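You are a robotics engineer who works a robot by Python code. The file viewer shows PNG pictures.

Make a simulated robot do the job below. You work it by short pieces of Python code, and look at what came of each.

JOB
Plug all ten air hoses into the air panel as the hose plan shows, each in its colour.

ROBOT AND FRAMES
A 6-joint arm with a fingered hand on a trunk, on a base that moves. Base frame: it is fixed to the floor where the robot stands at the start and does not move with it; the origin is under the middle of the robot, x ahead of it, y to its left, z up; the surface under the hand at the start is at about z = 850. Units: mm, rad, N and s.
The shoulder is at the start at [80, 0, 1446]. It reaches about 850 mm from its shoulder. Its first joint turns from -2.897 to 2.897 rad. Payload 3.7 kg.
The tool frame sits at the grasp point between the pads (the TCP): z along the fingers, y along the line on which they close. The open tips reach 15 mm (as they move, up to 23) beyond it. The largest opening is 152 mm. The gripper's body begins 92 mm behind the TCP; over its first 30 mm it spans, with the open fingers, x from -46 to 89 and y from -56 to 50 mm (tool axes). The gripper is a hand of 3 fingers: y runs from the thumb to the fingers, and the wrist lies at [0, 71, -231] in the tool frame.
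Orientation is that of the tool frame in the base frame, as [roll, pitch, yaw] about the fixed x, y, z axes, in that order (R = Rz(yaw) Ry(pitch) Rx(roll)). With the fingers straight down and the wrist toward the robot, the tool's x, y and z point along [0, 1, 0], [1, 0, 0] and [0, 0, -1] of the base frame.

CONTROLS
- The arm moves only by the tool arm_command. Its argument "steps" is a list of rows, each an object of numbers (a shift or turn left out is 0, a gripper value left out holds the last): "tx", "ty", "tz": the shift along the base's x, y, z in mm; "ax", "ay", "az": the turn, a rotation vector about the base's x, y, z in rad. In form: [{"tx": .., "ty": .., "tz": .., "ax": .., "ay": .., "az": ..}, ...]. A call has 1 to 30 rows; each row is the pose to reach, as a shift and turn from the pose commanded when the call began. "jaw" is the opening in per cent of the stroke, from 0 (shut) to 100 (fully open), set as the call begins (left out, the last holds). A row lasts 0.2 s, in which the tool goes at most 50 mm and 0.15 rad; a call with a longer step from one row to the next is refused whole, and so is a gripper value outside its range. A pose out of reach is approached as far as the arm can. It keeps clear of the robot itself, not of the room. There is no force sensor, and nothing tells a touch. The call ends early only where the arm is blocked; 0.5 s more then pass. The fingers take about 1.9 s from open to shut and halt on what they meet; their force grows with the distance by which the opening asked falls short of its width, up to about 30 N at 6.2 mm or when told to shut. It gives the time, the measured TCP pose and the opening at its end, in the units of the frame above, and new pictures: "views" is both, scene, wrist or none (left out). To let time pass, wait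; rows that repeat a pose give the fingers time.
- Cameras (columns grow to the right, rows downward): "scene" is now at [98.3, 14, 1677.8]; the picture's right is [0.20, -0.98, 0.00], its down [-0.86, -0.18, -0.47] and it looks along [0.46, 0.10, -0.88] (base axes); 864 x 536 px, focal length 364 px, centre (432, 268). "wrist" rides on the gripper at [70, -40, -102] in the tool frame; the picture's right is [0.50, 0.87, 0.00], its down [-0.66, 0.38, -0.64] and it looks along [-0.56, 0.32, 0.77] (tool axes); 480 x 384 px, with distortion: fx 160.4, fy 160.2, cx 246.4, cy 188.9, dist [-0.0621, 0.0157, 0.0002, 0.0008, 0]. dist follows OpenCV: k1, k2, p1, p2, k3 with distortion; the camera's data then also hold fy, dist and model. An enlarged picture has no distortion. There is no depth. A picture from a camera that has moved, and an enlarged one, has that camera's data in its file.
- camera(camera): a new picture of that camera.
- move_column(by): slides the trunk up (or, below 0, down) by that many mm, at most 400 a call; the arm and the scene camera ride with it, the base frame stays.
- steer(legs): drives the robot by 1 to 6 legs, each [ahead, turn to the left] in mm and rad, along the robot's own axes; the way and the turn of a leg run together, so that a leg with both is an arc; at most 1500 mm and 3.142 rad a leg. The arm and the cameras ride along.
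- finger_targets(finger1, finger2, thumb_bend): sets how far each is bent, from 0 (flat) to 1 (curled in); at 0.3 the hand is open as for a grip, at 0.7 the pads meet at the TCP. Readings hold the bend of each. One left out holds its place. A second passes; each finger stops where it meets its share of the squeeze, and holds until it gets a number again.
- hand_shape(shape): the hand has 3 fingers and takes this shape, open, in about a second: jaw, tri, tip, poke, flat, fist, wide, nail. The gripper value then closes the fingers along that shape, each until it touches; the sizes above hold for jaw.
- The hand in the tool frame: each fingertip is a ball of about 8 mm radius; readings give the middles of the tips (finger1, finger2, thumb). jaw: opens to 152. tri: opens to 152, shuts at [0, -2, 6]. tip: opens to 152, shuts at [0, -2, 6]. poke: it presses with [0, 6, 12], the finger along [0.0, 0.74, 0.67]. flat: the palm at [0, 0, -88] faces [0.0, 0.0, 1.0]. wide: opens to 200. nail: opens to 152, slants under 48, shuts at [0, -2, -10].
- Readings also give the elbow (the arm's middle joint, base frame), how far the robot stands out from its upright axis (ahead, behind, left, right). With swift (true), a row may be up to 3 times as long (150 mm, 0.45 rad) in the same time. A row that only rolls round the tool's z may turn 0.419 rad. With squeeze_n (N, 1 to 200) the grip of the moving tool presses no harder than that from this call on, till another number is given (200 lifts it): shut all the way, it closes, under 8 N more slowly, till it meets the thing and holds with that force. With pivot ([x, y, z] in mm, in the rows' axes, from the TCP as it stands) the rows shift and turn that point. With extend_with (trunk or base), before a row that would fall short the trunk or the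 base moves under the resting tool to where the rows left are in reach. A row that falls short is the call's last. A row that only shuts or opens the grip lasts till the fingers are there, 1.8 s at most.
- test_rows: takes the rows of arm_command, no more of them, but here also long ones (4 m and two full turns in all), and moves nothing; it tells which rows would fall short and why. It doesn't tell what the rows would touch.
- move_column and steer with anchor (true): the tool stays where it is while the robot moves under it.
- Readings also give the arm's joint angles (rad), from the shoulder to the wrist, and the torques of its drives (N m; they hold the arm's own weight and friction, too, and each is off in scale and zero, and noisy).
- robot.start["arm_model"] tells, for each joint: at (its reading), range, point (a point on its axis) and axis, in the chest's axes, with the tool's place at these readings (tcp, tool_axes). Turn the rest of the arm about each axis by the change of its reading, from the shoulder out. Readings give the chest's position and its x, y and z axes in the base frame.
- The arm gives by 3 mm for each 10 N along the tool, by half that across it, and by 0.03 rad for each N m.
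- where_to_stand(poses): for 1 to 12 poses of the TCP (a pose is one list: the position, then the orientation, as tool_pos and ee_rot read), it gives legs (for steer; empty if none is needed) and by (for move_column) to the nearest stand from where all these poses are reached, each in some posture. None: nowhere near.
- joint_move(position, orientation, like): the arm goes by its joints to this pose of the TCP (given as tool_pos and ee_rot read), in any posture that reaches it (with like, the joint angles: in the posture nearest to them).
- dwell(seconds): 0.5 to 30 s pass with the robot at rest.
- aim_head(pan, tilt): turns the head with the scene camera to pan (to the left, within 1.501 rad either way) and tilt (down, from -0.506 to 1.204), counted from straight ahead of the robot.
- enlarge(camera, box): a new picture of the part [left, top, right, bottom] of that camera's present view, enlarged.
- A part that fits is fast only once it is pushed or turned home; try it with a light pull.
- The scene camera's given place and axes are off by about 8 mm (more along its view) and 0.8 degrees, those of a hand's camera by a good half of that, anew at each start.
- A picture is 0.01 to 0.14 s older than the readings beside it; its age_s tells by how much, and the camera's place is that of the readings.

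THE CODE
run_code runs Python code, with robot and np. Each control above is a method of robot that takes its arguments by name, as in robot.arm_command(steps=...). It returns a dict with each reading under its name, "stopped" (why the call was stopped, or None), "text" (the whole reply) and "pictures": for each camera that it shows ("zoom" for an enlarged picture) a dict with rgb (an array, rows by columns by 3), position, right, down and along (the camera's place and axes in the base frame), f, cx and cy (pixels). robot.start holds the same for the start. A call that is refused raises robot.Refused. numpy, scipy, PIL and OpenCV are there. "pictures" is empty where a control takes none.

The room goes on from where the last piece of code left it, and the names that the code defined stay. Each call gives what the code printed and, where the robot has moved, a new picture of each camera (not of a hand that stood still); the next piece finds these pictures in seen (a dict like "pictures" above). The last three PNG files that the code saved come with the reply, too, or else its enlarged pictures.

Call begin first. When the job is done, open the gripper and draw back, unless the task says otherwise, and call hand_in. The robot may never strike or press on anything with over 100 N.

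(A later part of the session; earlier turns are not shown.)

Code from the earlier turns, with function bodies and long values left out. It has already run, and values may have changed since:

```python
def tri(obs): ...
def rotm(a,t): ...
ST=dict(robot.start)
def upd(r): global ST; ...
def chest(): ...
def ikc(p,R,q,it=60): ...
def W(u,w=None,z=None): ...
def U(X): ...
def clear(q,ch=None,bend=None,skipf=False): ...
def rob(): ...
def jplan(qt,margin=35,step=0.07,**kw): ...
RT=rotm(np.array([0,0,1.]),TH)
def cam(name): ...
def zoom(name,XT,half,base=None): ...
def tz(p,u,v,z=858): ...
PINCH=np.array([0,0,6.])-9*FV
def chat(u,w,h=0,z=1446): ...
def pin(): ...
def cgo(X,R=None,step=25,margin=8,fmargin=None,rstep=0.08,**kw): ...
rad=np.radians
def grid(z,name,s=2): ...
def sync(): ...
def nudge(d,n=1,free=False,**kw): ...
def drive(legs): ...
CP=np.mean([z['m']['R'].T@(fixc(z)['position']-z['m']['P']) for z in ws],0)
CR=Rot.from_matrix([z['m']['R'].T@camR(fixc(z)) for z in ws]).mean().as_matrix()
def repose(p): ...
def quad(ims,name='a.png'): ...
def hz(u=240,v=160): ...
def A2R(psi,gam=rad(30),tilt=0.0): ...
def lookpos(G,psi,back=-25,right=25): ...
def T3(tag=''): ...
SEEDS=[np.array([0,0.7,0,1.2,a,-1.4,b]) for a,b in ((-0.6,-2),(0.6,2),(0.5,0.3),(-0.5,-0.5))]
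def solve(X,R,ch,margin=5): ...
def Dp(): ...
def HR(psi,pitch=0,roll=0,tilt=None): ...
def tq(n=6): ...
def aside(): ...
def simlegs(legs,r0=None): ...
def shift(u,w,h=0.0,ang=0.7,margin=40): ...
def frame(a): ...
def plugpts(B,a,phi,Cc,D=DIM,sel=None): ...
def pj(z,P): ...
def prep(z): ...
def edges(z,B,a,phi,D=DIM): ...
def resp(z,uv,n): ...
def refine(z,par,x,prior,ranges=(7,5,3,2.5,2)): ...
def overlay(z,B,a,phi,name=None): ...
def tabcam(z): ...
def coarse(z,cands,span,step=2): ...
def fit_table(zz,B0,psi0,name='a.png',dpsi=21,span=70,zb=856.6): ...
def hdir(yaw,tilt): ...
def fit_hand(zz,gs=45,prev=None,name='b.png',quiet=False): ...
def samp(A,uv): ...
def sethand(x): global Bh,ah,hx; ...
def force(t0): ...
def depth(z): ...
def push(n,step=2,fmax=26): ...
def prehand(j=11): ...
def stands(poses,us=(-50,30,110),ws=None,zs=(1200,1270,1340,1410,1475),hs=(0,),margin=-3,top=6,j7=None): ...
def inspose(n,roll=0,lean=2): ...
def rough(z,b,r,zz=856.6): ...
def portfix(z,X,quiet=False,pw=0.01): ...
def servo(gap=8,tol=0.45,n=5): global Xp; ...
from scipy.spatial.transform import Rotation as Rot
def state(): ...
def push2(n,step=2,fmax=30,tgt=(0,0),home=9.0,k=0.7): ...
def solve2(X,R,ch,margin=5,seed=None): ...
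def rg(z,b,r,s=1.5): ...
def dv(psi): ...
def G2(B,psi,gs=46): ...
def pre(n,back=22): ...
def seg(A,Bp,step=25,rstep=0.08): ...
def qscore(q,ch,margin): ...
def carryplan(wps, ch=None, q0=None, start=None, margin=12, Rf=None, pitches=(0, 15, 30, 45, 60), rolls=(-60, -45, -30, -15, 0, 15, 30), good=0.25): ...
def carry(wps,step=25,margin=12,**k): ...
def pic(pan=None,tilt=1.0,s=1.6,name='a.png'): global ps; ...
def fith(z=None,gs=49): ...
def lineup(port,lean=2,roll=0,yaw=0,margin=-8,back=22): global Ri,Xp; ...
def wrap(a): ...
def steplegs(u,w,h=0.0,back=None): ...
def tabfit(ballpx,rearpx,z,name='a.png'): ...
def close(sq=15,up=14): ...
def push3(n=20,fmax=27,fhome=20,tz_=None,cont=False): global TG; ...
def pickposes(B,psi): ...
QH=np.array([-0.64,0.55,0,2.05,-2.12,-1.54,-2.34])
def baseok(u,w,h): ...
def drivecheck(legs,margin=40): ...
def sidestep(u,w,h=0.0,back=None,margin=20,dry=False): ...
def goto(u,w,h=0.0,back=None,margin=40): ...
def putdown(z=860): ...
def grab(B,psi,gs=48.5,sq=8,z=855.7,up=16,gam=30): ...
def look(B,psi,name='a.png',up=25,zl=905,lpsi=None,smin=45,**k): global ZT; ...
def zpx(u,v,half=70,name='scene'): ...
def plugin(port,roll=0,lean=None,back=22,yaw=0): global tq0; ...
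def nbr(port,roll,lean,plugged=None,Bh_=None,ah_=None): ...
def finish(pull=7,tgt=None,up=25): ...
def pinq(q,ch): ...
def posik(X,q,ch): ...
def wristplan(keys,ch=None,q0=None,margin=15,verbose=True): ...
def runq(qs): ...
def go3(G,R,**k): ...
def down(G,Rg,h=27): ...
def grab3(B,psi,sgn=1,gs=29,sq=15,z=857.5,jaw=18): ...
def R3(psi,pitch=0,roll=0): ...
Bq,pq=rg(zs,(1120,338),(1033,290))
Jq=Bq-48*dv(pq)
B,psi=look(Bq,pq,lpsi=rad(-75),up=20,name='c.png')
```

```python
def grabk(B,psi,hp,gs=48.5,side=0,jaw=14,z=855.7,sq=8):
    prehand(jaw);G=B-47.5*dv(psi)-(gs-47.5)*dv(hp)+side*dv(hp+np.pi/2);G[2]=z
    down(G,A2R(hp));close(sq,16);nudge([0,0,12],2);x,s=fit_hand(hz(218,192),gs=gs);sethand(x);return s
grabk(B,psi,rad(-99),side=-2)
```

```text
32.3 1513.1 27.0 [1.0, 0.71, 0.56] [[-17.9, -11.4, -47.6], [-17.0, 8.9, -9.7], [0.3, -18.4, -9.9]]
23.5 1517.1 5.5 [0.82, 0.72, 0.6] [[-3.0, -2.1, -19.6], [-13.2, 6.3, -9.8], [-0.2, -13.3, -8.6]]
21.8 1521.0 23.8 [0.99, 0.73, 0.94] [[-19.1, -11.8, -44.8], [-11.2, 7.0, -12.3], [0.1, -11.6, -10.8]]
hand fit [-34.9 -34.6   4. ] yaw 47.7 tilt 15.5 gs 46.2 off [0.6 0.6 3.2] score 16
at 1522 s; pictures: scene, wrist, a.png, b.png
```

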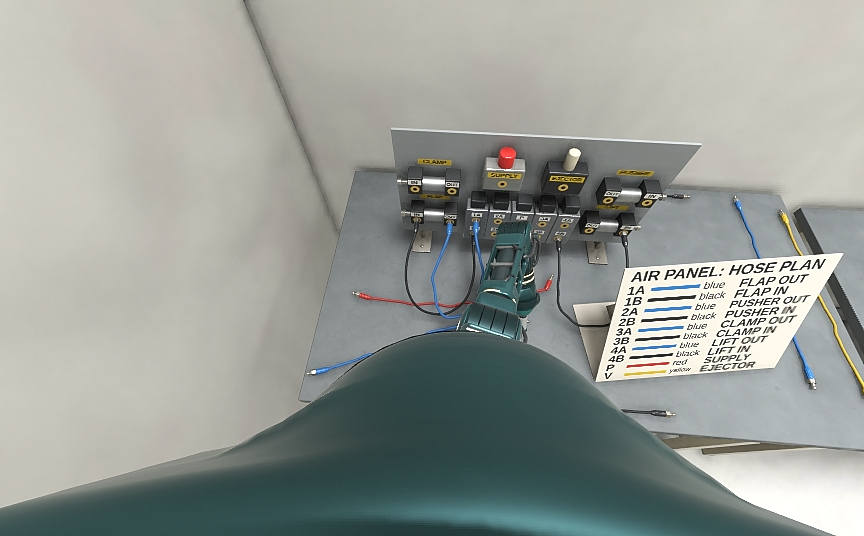

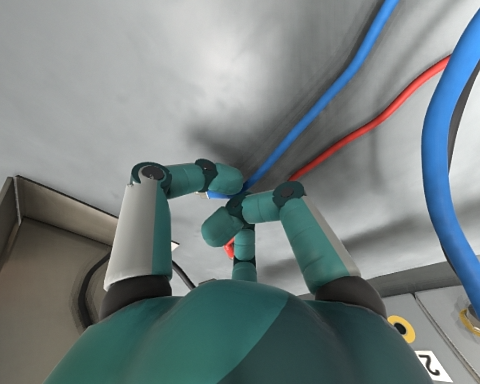

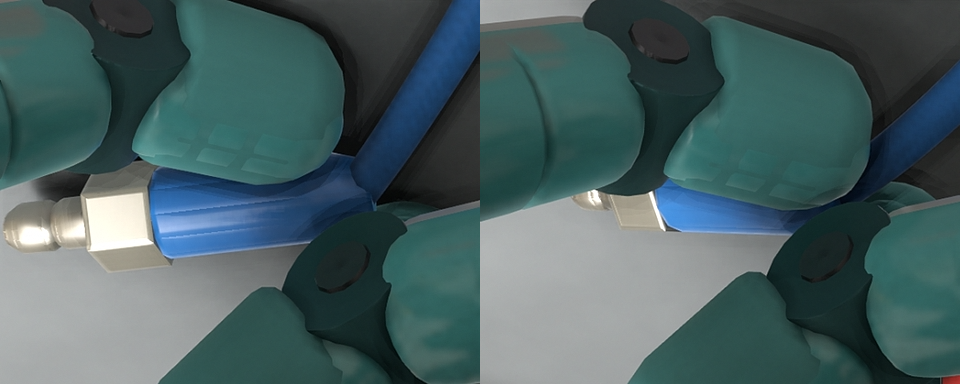

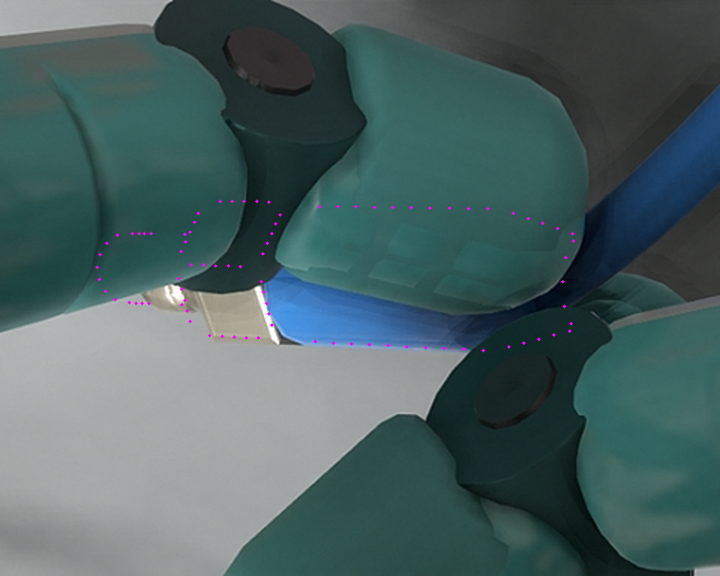

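```python
X,R=pin();cgo([X[0]-10,X[1],872],A2R(rad(-45)),fmargin=0);ims=[cam('wrist')['rgb']];putdown(861);X,R=pin()
cgo(lookpos(X+10*dv(rad(-62)),rad(-62),-32,-25),A2R(rad(-62)));w=repose(cam('wrist'));quad(ims+[w['rgb']])
```

```text
28.9 1531.2 26.9 [1.0, 0.72, 0.58] [[-17.9, -11.5, -47.8], [-14.1, 8.1, -10.2], [0.7, -16.7, -9.4]]
at 1532 s; pictures: scene, wrist, a.png
```

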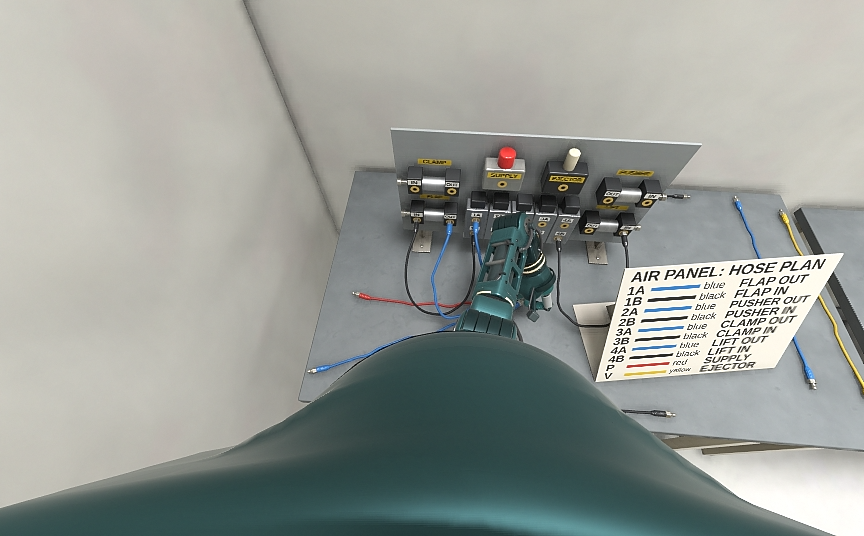

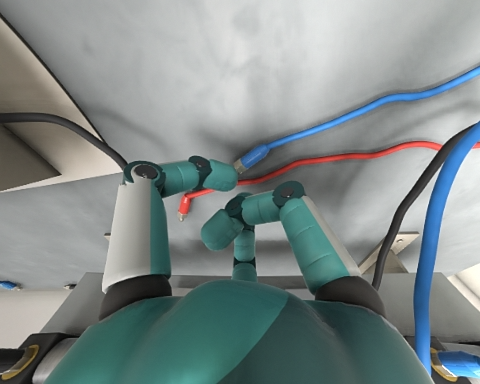

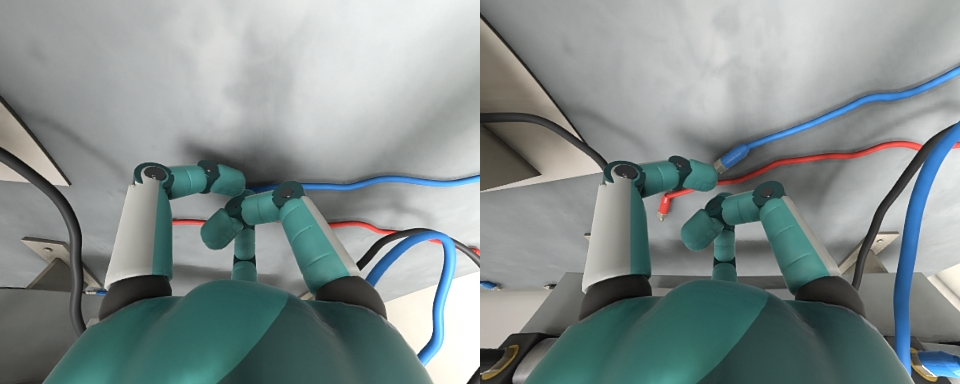

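```python
Bq,pq=rough(w,(233,171),(268,147));B,psi=look(Bq,pq,up=0,name='c.png');grab(B,psi)
```

```text
rough [486.1 182.9 856.6] -53.1 44.7
table fit [490.1 179.7 855. ] psi -52.5 pitch 2.7 score 73
19.3 1537.5 0.0 [0.85, 0.73, 0.61] [[-8.0, -4.4, -20.3], [-10.3, 5.2, -8.8], [0.0, -11.1, -8.9]]
20.6 1542.1 24.8 [0.99, 0.73, 0.92] [[-19.0, -11.5, -46.4], [-11.9, 6.5, -9.9], [0.0, -10.3, -11.1]]
hand fit [-45.  -28.6  -2.7] yaw 33.8 tilt 4.8 gs 47.8 off [ 0.6 -0.3  3.8] score 57
at 1543 s; pictures: scene, wrist, c.png, a.png, b.png
```

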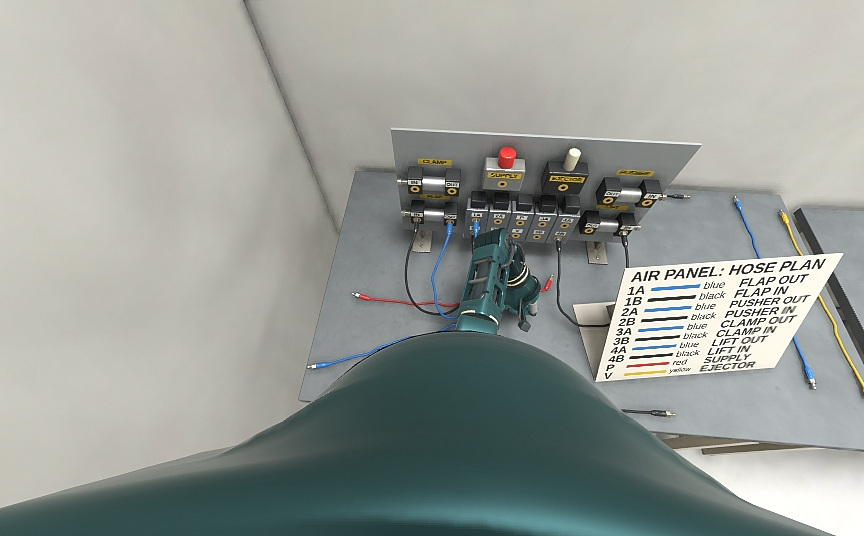

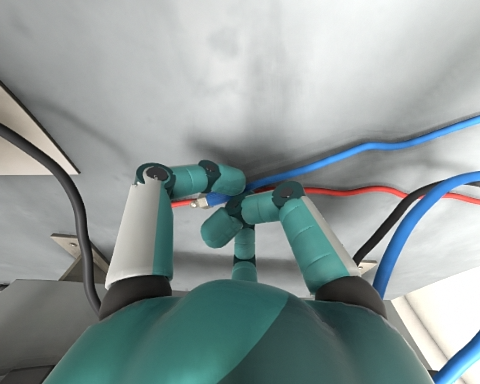

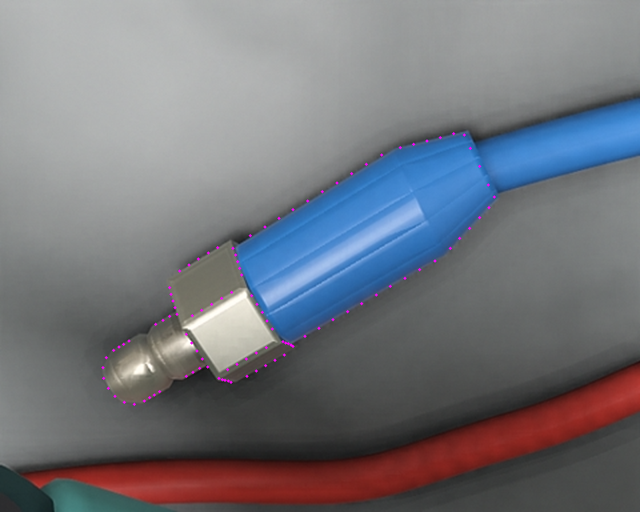

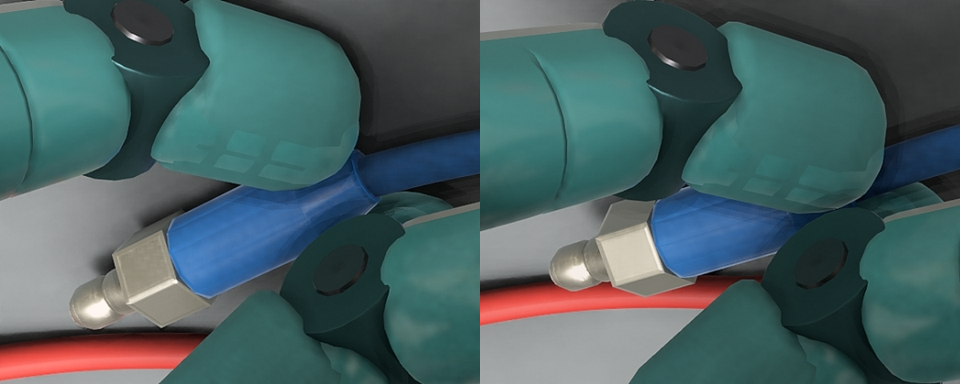

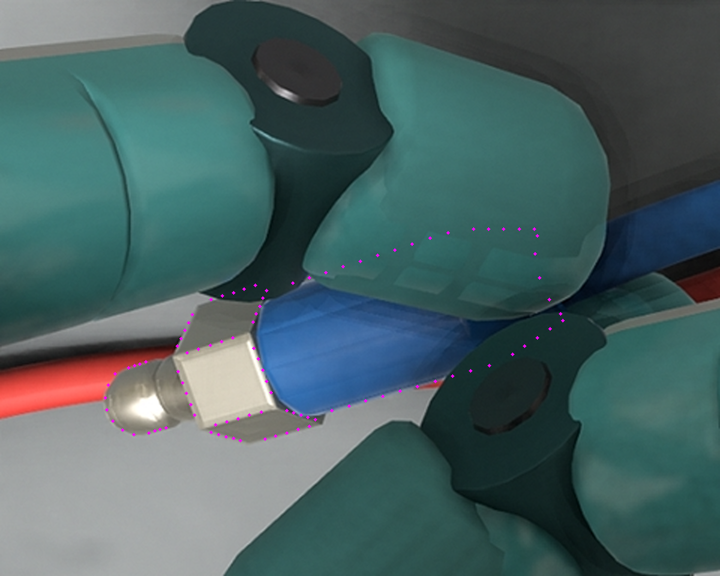

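```python
for roll in (-20,-10,0,10): 
    b=solve(np.array([552,112,1012.]),HR(0,6,roll),chest(),-50);print(roll,nbr('4A',roll,6),b and (round(b[0],2),clear(b[1],skipf=True)))
carry([([470,215,950],-35,(0,6),(0,-10)),([520,175,1015],0,6,(-10,-20)),([552,112,1012],0,6,-10)],margin=6,step=15);T3(Dp());fith()
```

```text
-20 (37.1, '4B', 17) (np.float64(0.72), (22.7, 'sign', 44))
-10 (39.0, '4B', 17) (0.62, (13.6, 'sign', 44))
0 (40.9, '4B', 17) (0.53, (12.2, 'sign', 44))
10 (40.2, '4B', 26) (0.46, (16.8, 'sign', 44))
[([470.0, 215.0, 950.0], -35, 6, 0, 0.38), ([520.0, 175.0, 1015.0], 0, 6, -10, 0.51), ([552.0, 112.0, 1012.0], 0, 6, -10, 0.62)] [ 0.35  0.45  0.    1.39 -0.59 -1.14 -2.38]
19.3 1547.2 24.8 [0.99, 0.73, 0.92] [[-19.0, -11.5, -46.4], [-11.9, 6.5, -9.9], [-0.2, -8.8, -11.5]]
hand fit [-44.2 -29.2  -2.1] yaw 35.3 tilt 5.8 gs 48.0 off [ 0.8 -0.5  3.8] score 50
at 1547 s; pictures: scene, wrist, b.png
```

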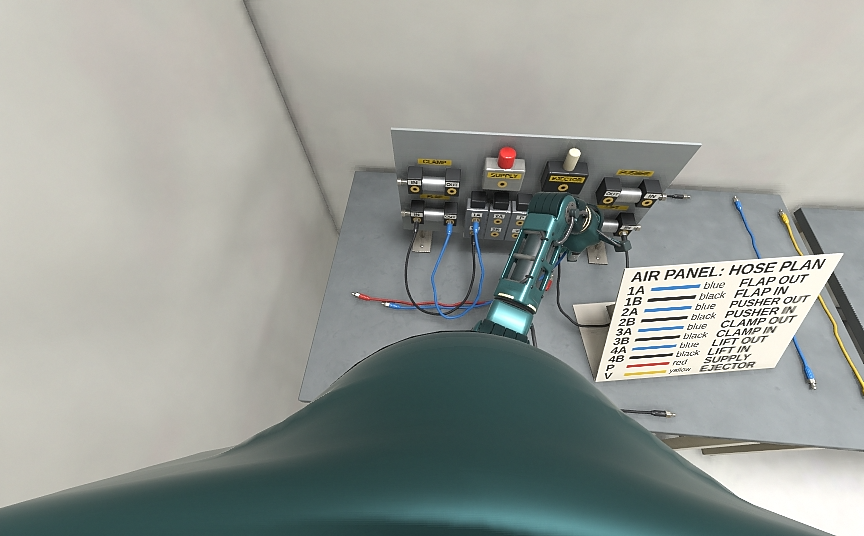

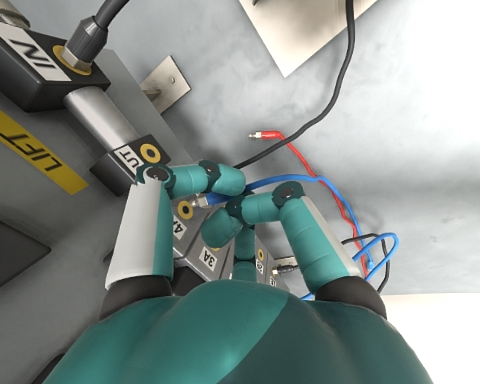

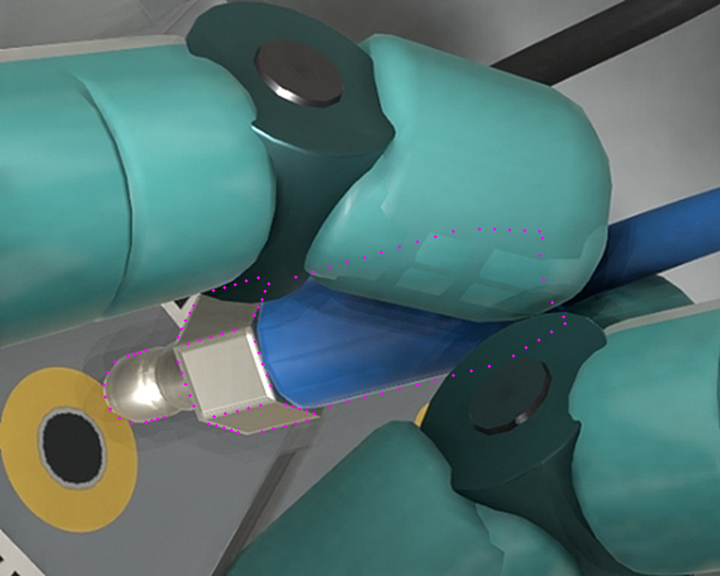

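```python
carry([([500,170,1010],0,(6,15),None),([380,190,1040],(-20,0),None,None),([280,170,1090],(-40,-20),None,None),([215,140,1150],(-60,-40),None,None)],step=15,margin=8);T3(Dp());ims=[cam('wrist')['rgb']];pic(0.2,1.1,name=None)
```

```text
[([500.0, 170.0, 1010.0], 0, 6, -15, 0.64), ([380.0, 190.0, 1040.0], 0, 0, -30, 0.43), ([280.0, 170.0, 1090.0], -20, 0, -45, 0.33), ([215.0, 140.0, 1150.0], -40, 0, -60, 0.24)] [ 0.11 -0.1   0.    2.11 -1.78 -1.76 -2.5 ]
19.3 1553.6 24.5 [0.99, 0.73, 0.92] [[-19.0, -11.5, -46.4], [-11.9, 6.5, -9.9], [-0.2, -8.8, -11.5]]
at 1555 s; pictures: scene, wrist
```

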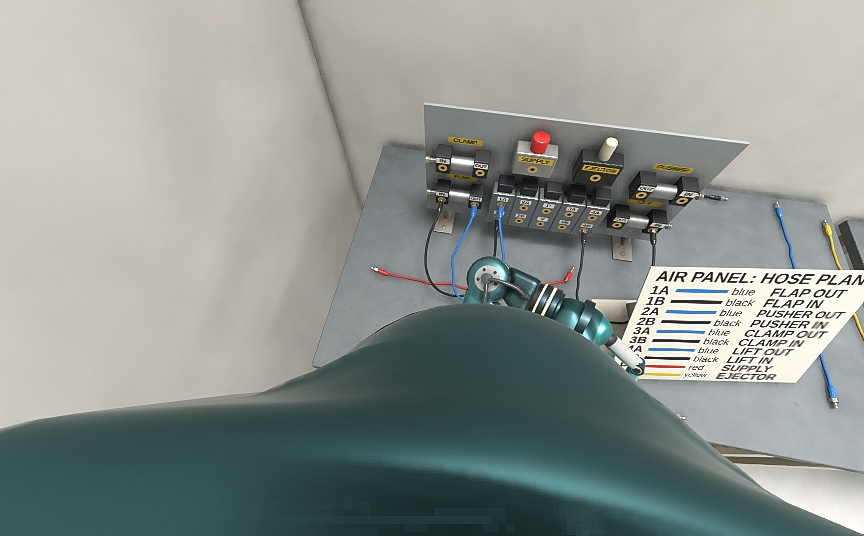

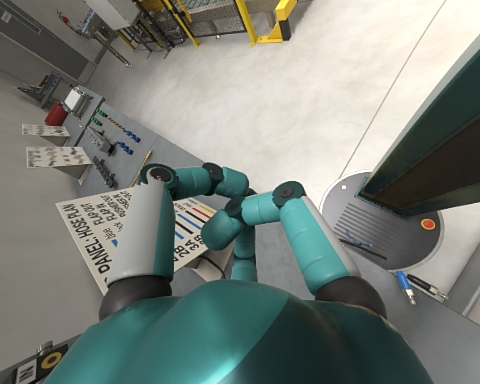

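```python
import inspect
r=robot.camera(camera='wrist'); 
from PIL import Image
Image.fromarray(r['pictures']['wrist']['rgb']).resize((1200,960),Image.LANCZOS).save('a.png')
r2=robot.camera(camera='scene')
Image.fromarray(r2['pictures']['scene']['rgb']).save('b.png')
print(r['text'])
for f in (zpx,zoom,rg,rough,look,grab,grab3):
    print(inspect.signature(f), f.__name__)
print(rob(),pin())
```

```text
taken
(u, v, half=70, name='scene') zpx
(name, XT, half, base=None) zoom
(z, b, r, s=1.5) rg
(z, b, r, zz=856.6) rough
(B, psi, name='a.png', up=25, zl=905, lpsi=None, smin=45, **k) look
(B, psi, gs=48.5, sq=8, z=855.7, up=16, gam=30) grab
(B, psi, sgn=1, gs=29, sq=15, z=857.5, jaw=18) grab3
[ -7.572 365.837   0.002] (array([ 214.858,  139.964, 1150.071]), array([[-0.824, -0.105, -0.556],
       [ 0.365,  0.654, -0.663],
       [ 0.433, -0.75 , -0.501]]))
at 1556 s; pictures: a.png, b.png
```

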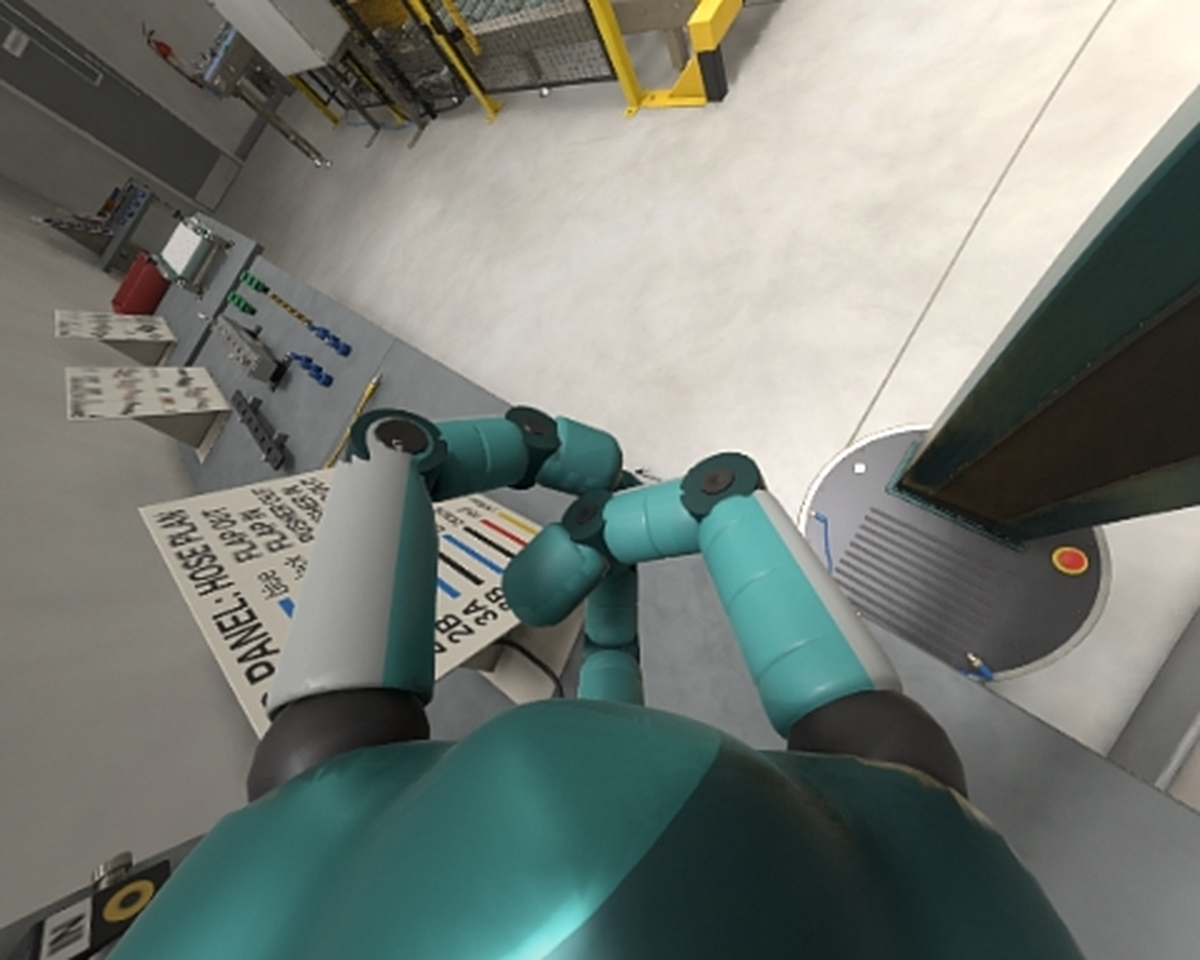

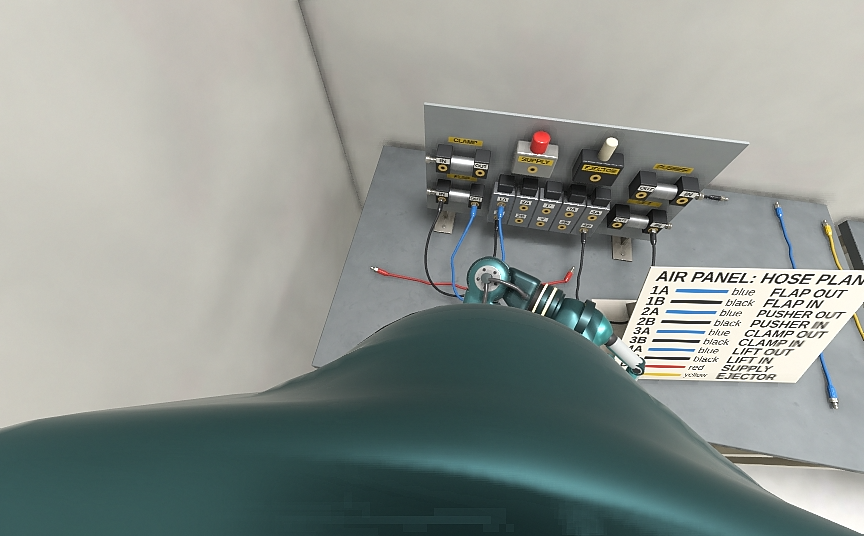

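```python
z1=robot.enlarge(camera='wrist',box=[300,160,480,330])['pictures']['zoom']
Image.fromarray(z1['rgb']).save('a.png')
z2=robot.enlarge(camera='wrist',box=[220,150,320,240])['pictures']['zoom']
Image.fromarray(z2['rgb']).save('b.png')
z3=robot.enlarge(camera='wrist',box=[360,236,420,296])['pictures']['zoom']
Image.fromarray(z3['rgb']).save('c.png')
print(z1['rgb'].shape,z2['rgb'].shape,z3['rgb'].shape)
```

```text
(384, 480, 3) (384, 480, 3) (384, 480, 3)
at 1556 s; pictures: a.png, b.png, c.png
```

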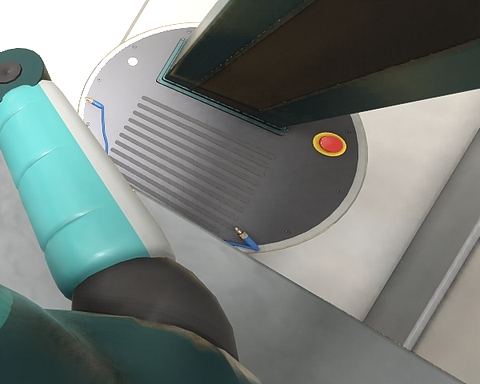

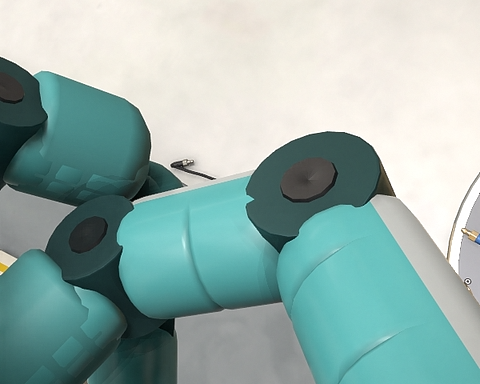

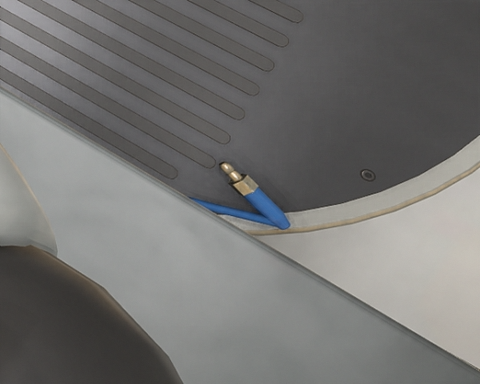

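```python
for z in (z1,z2,z3): z['cam']='wrist'
z1r,z2r,z3r=repose(z1),repose(z2),repose(z3)
print('K3 plug floor',tz(z2r,190,162,6).round(0),tz(z2r,172,165,6).round(0))
for zz in (200,250,300,350): print(zz,'B3 right',tz(z1r,88,101,zz).round(0),'left',tz(z3r,226,166,zz).round(0),tz(z3r,287,225,zz).round(0), 'base rim',tz(z1r,360,170,zz).round(0),tz(z1r,85,110,zz).round(0),tz(z1r,150,25,zz).round(0))
print(robot.start.keys())
print(robot.start['text'][:3000])
```

```text
K3 plug floor [ 148. -415.    6.] [ 172. -447.    6.]
200 B3 right [ 55. 121. 200.] left [162. 513. 200.] [178. 559. 200.] base rim [-70. 627. 200.] [ 82. 126. 200.] [-210.  157.  200.]
250 B3 right [ 62. 125. 250.] left [164. 498. 250.] [180. 543. 250.] base rim [-57. 607. 250.] [ 88. 130. 250.] [-190.  159.  250.]
300 B3 right [ 70. 129. 300.] left [166. 484. 300.] [181. 526. 300.] base rim [-44. 587. 300.] [ 94. 134. 300.] [-170.  162.  300.]
350 B3 right [ 77. 133. 350.] left [168. 469. 350.] [183. 509. 350.] base rim [-31. 567. 350.] [100. 138. 350.] [-151.  164.  350.]
dict_keys(['stopped', 'text', 'time', 'tool_pos', 'ee_rot', 'opening', 'shape', 'bend', 'fingertips', 'joint angles', 'joint torques', 'elbow', 'trunk travel left (down, up)', 'robot x, y, heading', 'stands out', 'chest position', 'chest axes', 'head pan, tilt', 'pictures', 'arm_model'])
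time: 0.0
tool_pos: [538.0, -14.1, 923.4]
ee_rot: [-3.14, 0.0, 1.572]
opening: 152.1
shape: jaw
bend: [0.3, 0.3, 0.3]
fingertips: [[72.7, 41.9, 5.8], [-73.8, 41.3, 6.3], [-0.5, -84.6, 6.1]]
joint angles: [0.024, 0.876, 0.0, 0.435, -0.017, -2.011, -0.026]
joint torques: [-0.42, 14.85, -0.15, 5.16, -0.13, -0.88, -0.03]
elbow: [364.1, -6.4, 1253.5]
trunk travel left (down, up): [-806.0, 34.0]
robot x, y, heading: [1.5, 3.6, -0.006]
stands out: [660.0, 268.0, 304.0, 304.0]
chest position: [0.1, 0.6, 1445.7]
chest axes: [[1.0, 0.0, 0.0], [0.0, 1.0, 0.0], [0.0, 0.0, 1.0]]
head pan, tilt: [0.202, 1.077]
at 1556 s; pictures: none, as the robot has not moved
```

```python
r=robot.aim_head(pan=-1.3,tilt=1.2); upd(r)
print(r['text'])
```

```text
time: 1557.8
tool_pos: [173.1, 173.9, 1145.5]
ee_rot: [-2.162, -0.448, 2.921]
opening: 24.4
shape: fingers
bend: [1.0, 0.75, 0.94]
fingertips: [[-18.5, -11.4, -48.0], [-8.6, 4.8, -11.7], [0.1, -6.5, -12.7]]
joint angles: [0.105, -0.103, 0.0, 2.121, -1.773, -1.763, -2.501]
joint torques: [-0.03, 3.69, -0.14, 5.94, -1.12, 0.39, -0.14]
elbow: [3.2, 368.5, 1127.8]
trunk travel left (down, up): [-830.0, 10.0]
robot x, y, heading: [-77.1, 357.7, 0.194]
stands out: [387.0, 268.0, 304.0, 304.0]
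chest position: [-75.4, 355.3, 1469.4]
chest axes: [[0.9815, 0.1914, 0.0], [-0.1914, 0.9815, 0.0], [0.0, 0.0, 1.0]]
head pan, tilt: [-1.3, 1.199]
at 1558 s; pictures: scene, wrist
```

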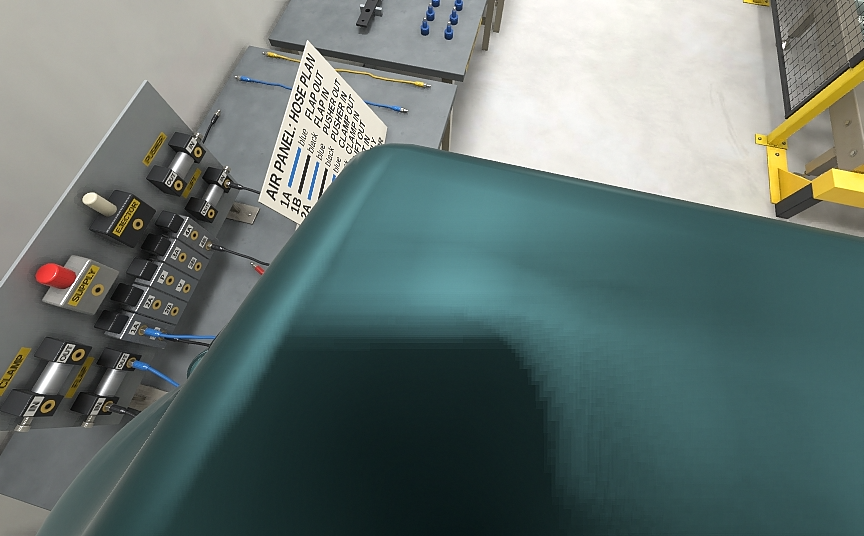

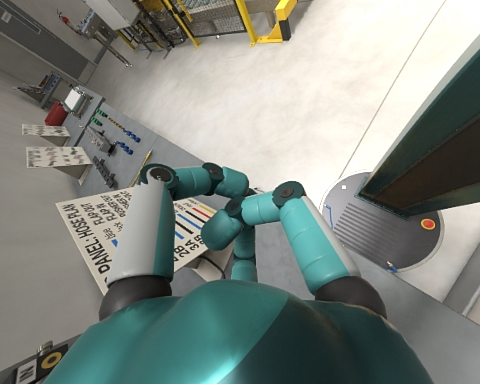

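```python
def campose(Cp,T,ang,px=(246,100)):
    # tool pose (pinch X,R) with the wrist camera at Cp and T at pixel px; ang = spin about the line of sight
    d=np.array(T,float)-Cp;d/=np.linalg.norm(d)
    dc=CR@np.array([(px[0]-246.4)/160.4,(px[1]-188.9)/160.2,1.]);dc/=np.linalg.norm(dc)
    R0=Rot.align_vectors([d],[dc])[0].as_matrix();R=rotm(d,ang)@R0
    p=np.array(Cp,float)-R@CP;return p+R@PINCH,R
def camq(Cp,T,px=(246,100),margin=30,ch=None):
    ch=ch or chest();qc=np.array(ST['joint angles']);out=[]
    for ang in np.arange(0,6.28,0.35):
        X,R=campose(np.array(Cp,float),T,ang,px);c,C=ch;p=C.T@(W(X-R@PINCH)-c)
        for s in [qc]+SEEDS:
            s=s.copy()
            if s is not qc: s[0]=-np.arctan2(p[1],p[0]-80)
            q,e=ikc(p,C.T@RT@R,s,40)
            if e<0.5 and q[5]<-0.2 and qscore(q,ch,margin)>0.08 and clear(q,ch)[0]>margin: out.append((np.abs((q-qc)*[1,1,0,1,.6,.6,.4]).sum(),q))
    out.sort(key=lambda a:a[0]);return [o[1] for o in out]
qs=camq([110,60,1000],[200,250,150])
print(len(qs));
for q in qs[:5]: print(q.round(2),pinq(q,chest())[0].round(),clear(q))
```

```text
31
[ 1.03 -0.06  0.    1.78 -0.47 -1.42 -2.37] [184.  92. 903.] (48.9, 'table', 24)
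[ 1.03 -0.06  0.    1.78 -0.47 -1.42 -2.37] [184.  92. 903.] (48.9, 'table', 24)
[ 1.03 -0.06  0.    1.78 -0.47 -1.42 -2.37] [184.  92. 903.] (48.9, 'table', 24)
[ 1.03 -0.06  0.    1.78 -0.47 -1.42 -2.37] [184.  92. 903.] (48.9, 'table', 24)
[ 1.09 -0.2   0.    1.93 -0.27 -1.22 -2.73] [177. 113. 907.] (56.3, 'table', 24)
at 1558 s; pictures: none, as the robot has not moved
```

```python
sync();jplan(qs[0]);pw=cam('wrist');grid(pw,'a.png',2.5);print(pin()[0],ST['joint angles'])
```

```text
[185.124  90.472 902.01 ] [1.031, -0.058, 0.0, 1.772, -0.476, -1.41, -2.372]
at 1562 s; pictures: scene, wrist, a.png
```

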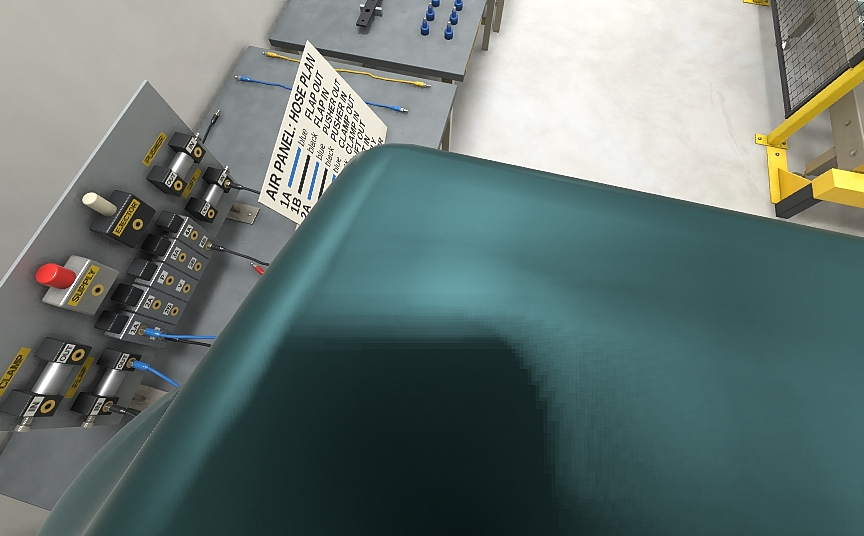

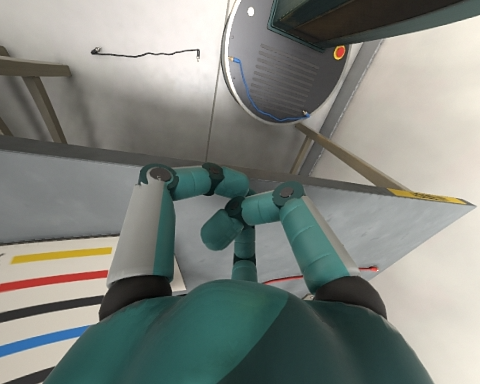

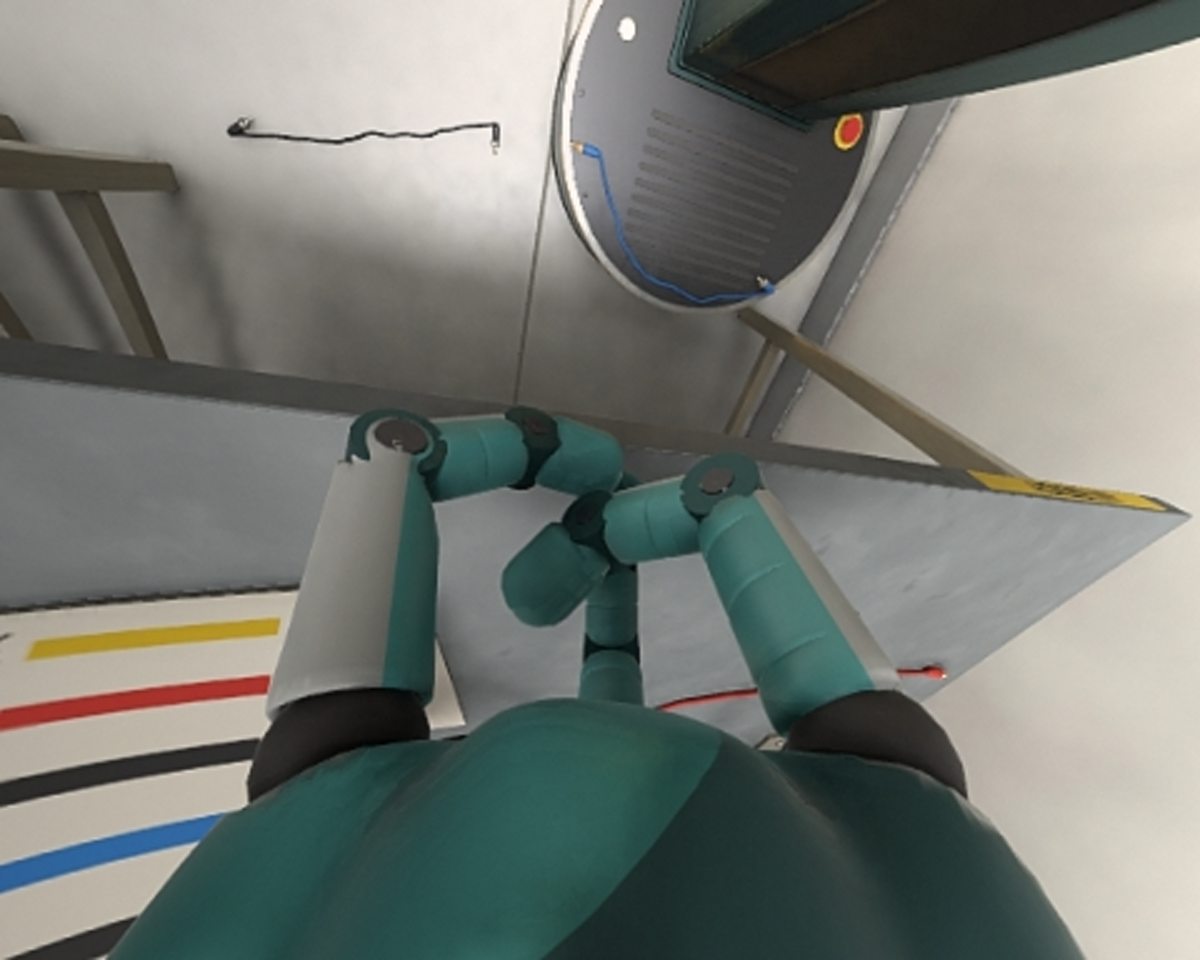

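```python
za=zpx(270,85,55,'wrist');zb=zpx(145,55,65,'wrist')
grid(za,'a.png',2);grid(zb,'b.png',2)
pw=repose(pw)
X,e=tri([(pw,627/2.5,28/2.5),(z1r,133,62)]);print('white dot',U(X).round(),e)
X,e=tri([(pw,850/2.5,131/2.5),(z1r,331,144)]);print('estop',U(X).round(),e)
X,e=tri([(pw,760/2.5,281/2.5),(z3r,226,166)]);print('left ball',U(X).round(),e)
X,e=tri([(pw,573/2.5,146/2.5),(z1r,86,101)]);print('right ball',U(X).round(),e)
print('K3',tz(pw,495/2.5,152/2.5,6).round(),tz(pw,497/2.5,125/2.5,6).round(),tz(pw,233/2.5,131/2.5,6).round(),tz(pw,247/2.5,121/2.5,6).round())
for P in ([60,150,330],[60,150,300],[150,480,300],[150,0,10],[150,-400,10]):
    Pw=W(P);print(P,robot.where_to_stand(poses=[[*map(float,Pw),-3.14,0,1.57]])['text'][:300])
```

```text
white dot [-81. 170. 254.] [0.3, 0.3]
estop [-79. 550. 263.] [0.1, 0.1]
left ball [166. 486. 291.] [0.2, 0.2]
right ball [ 65. 123. 267.] [2.5, 2.5]
K3 [93.  3.  6.] [50.  3.  6.] [ 171. -434.    6.] [ 151. -410.    6.]
[60, 150, 330] legs: []
by: -500.0
[60, 150, 300] legs: []
by: -600.0
[150, 480, 300] legs: []
by: -500.0
[150, 0, 10] legs: [[0.0, 0.785], [-106.1, 0.0], [0.0, -0.785]]
by: -800.0
[150, -400, 10] legs: [[0.0, 1.405], [-456.2, 0.0], [0.0, -1.667]]
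by: -800.0
at 1562 s; pictures: scene, wrist, a.png, b.png
```

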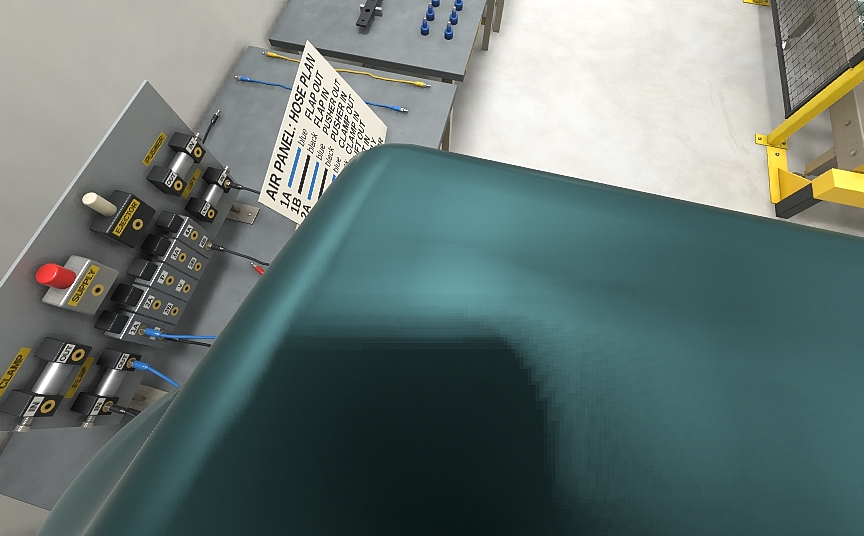

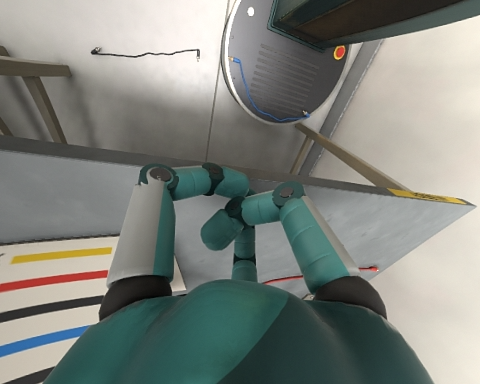

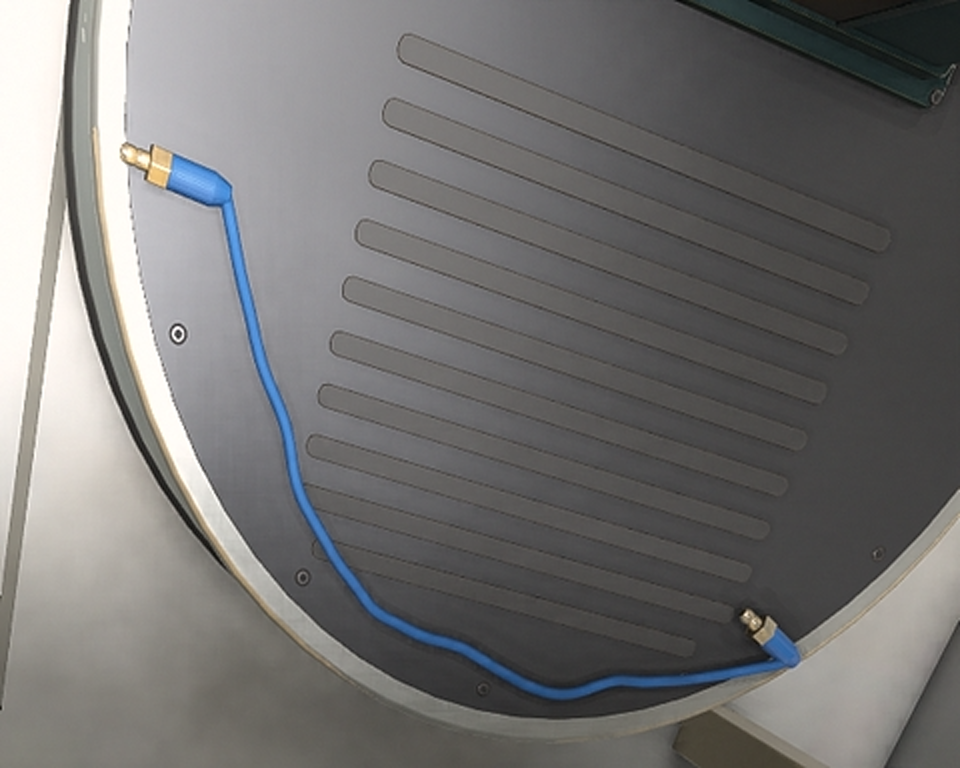

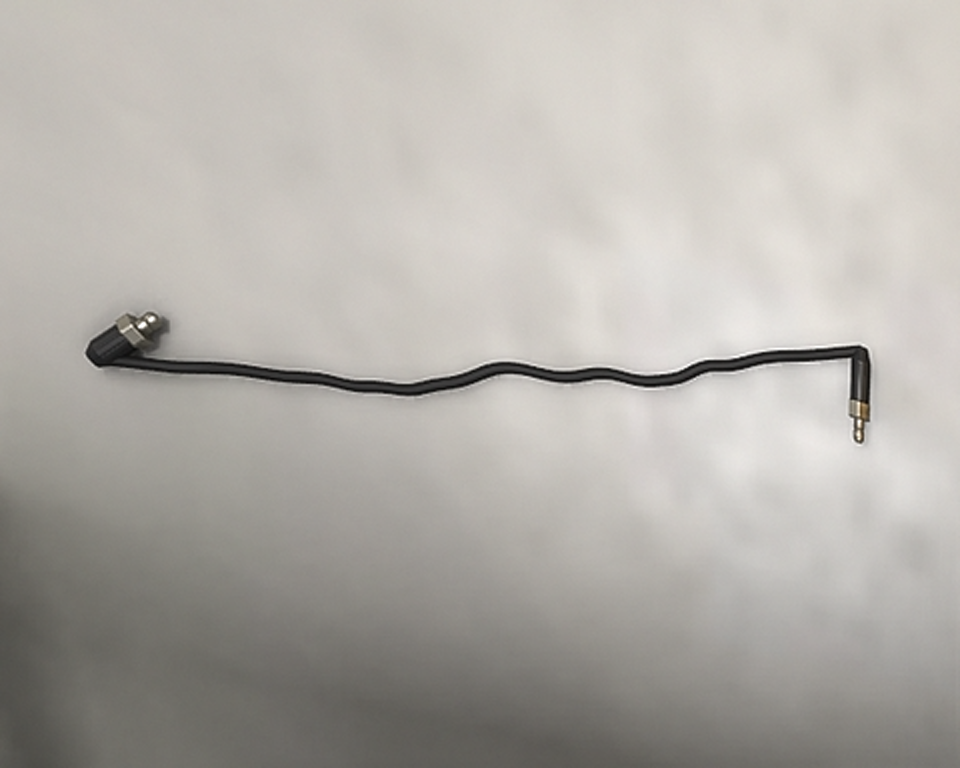

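```python
r=drive([[-150,0]]);pw=cam('wrist');im1=pw['rgb'];print(rob())
upd(robot.aim_head(pan=0,tilt=0.9))
grid(pw,'a.png',2)
```

```text
[-154.888  364.159   -0.004]
at 1566 s; pictures: scene, wrist, a.png
```

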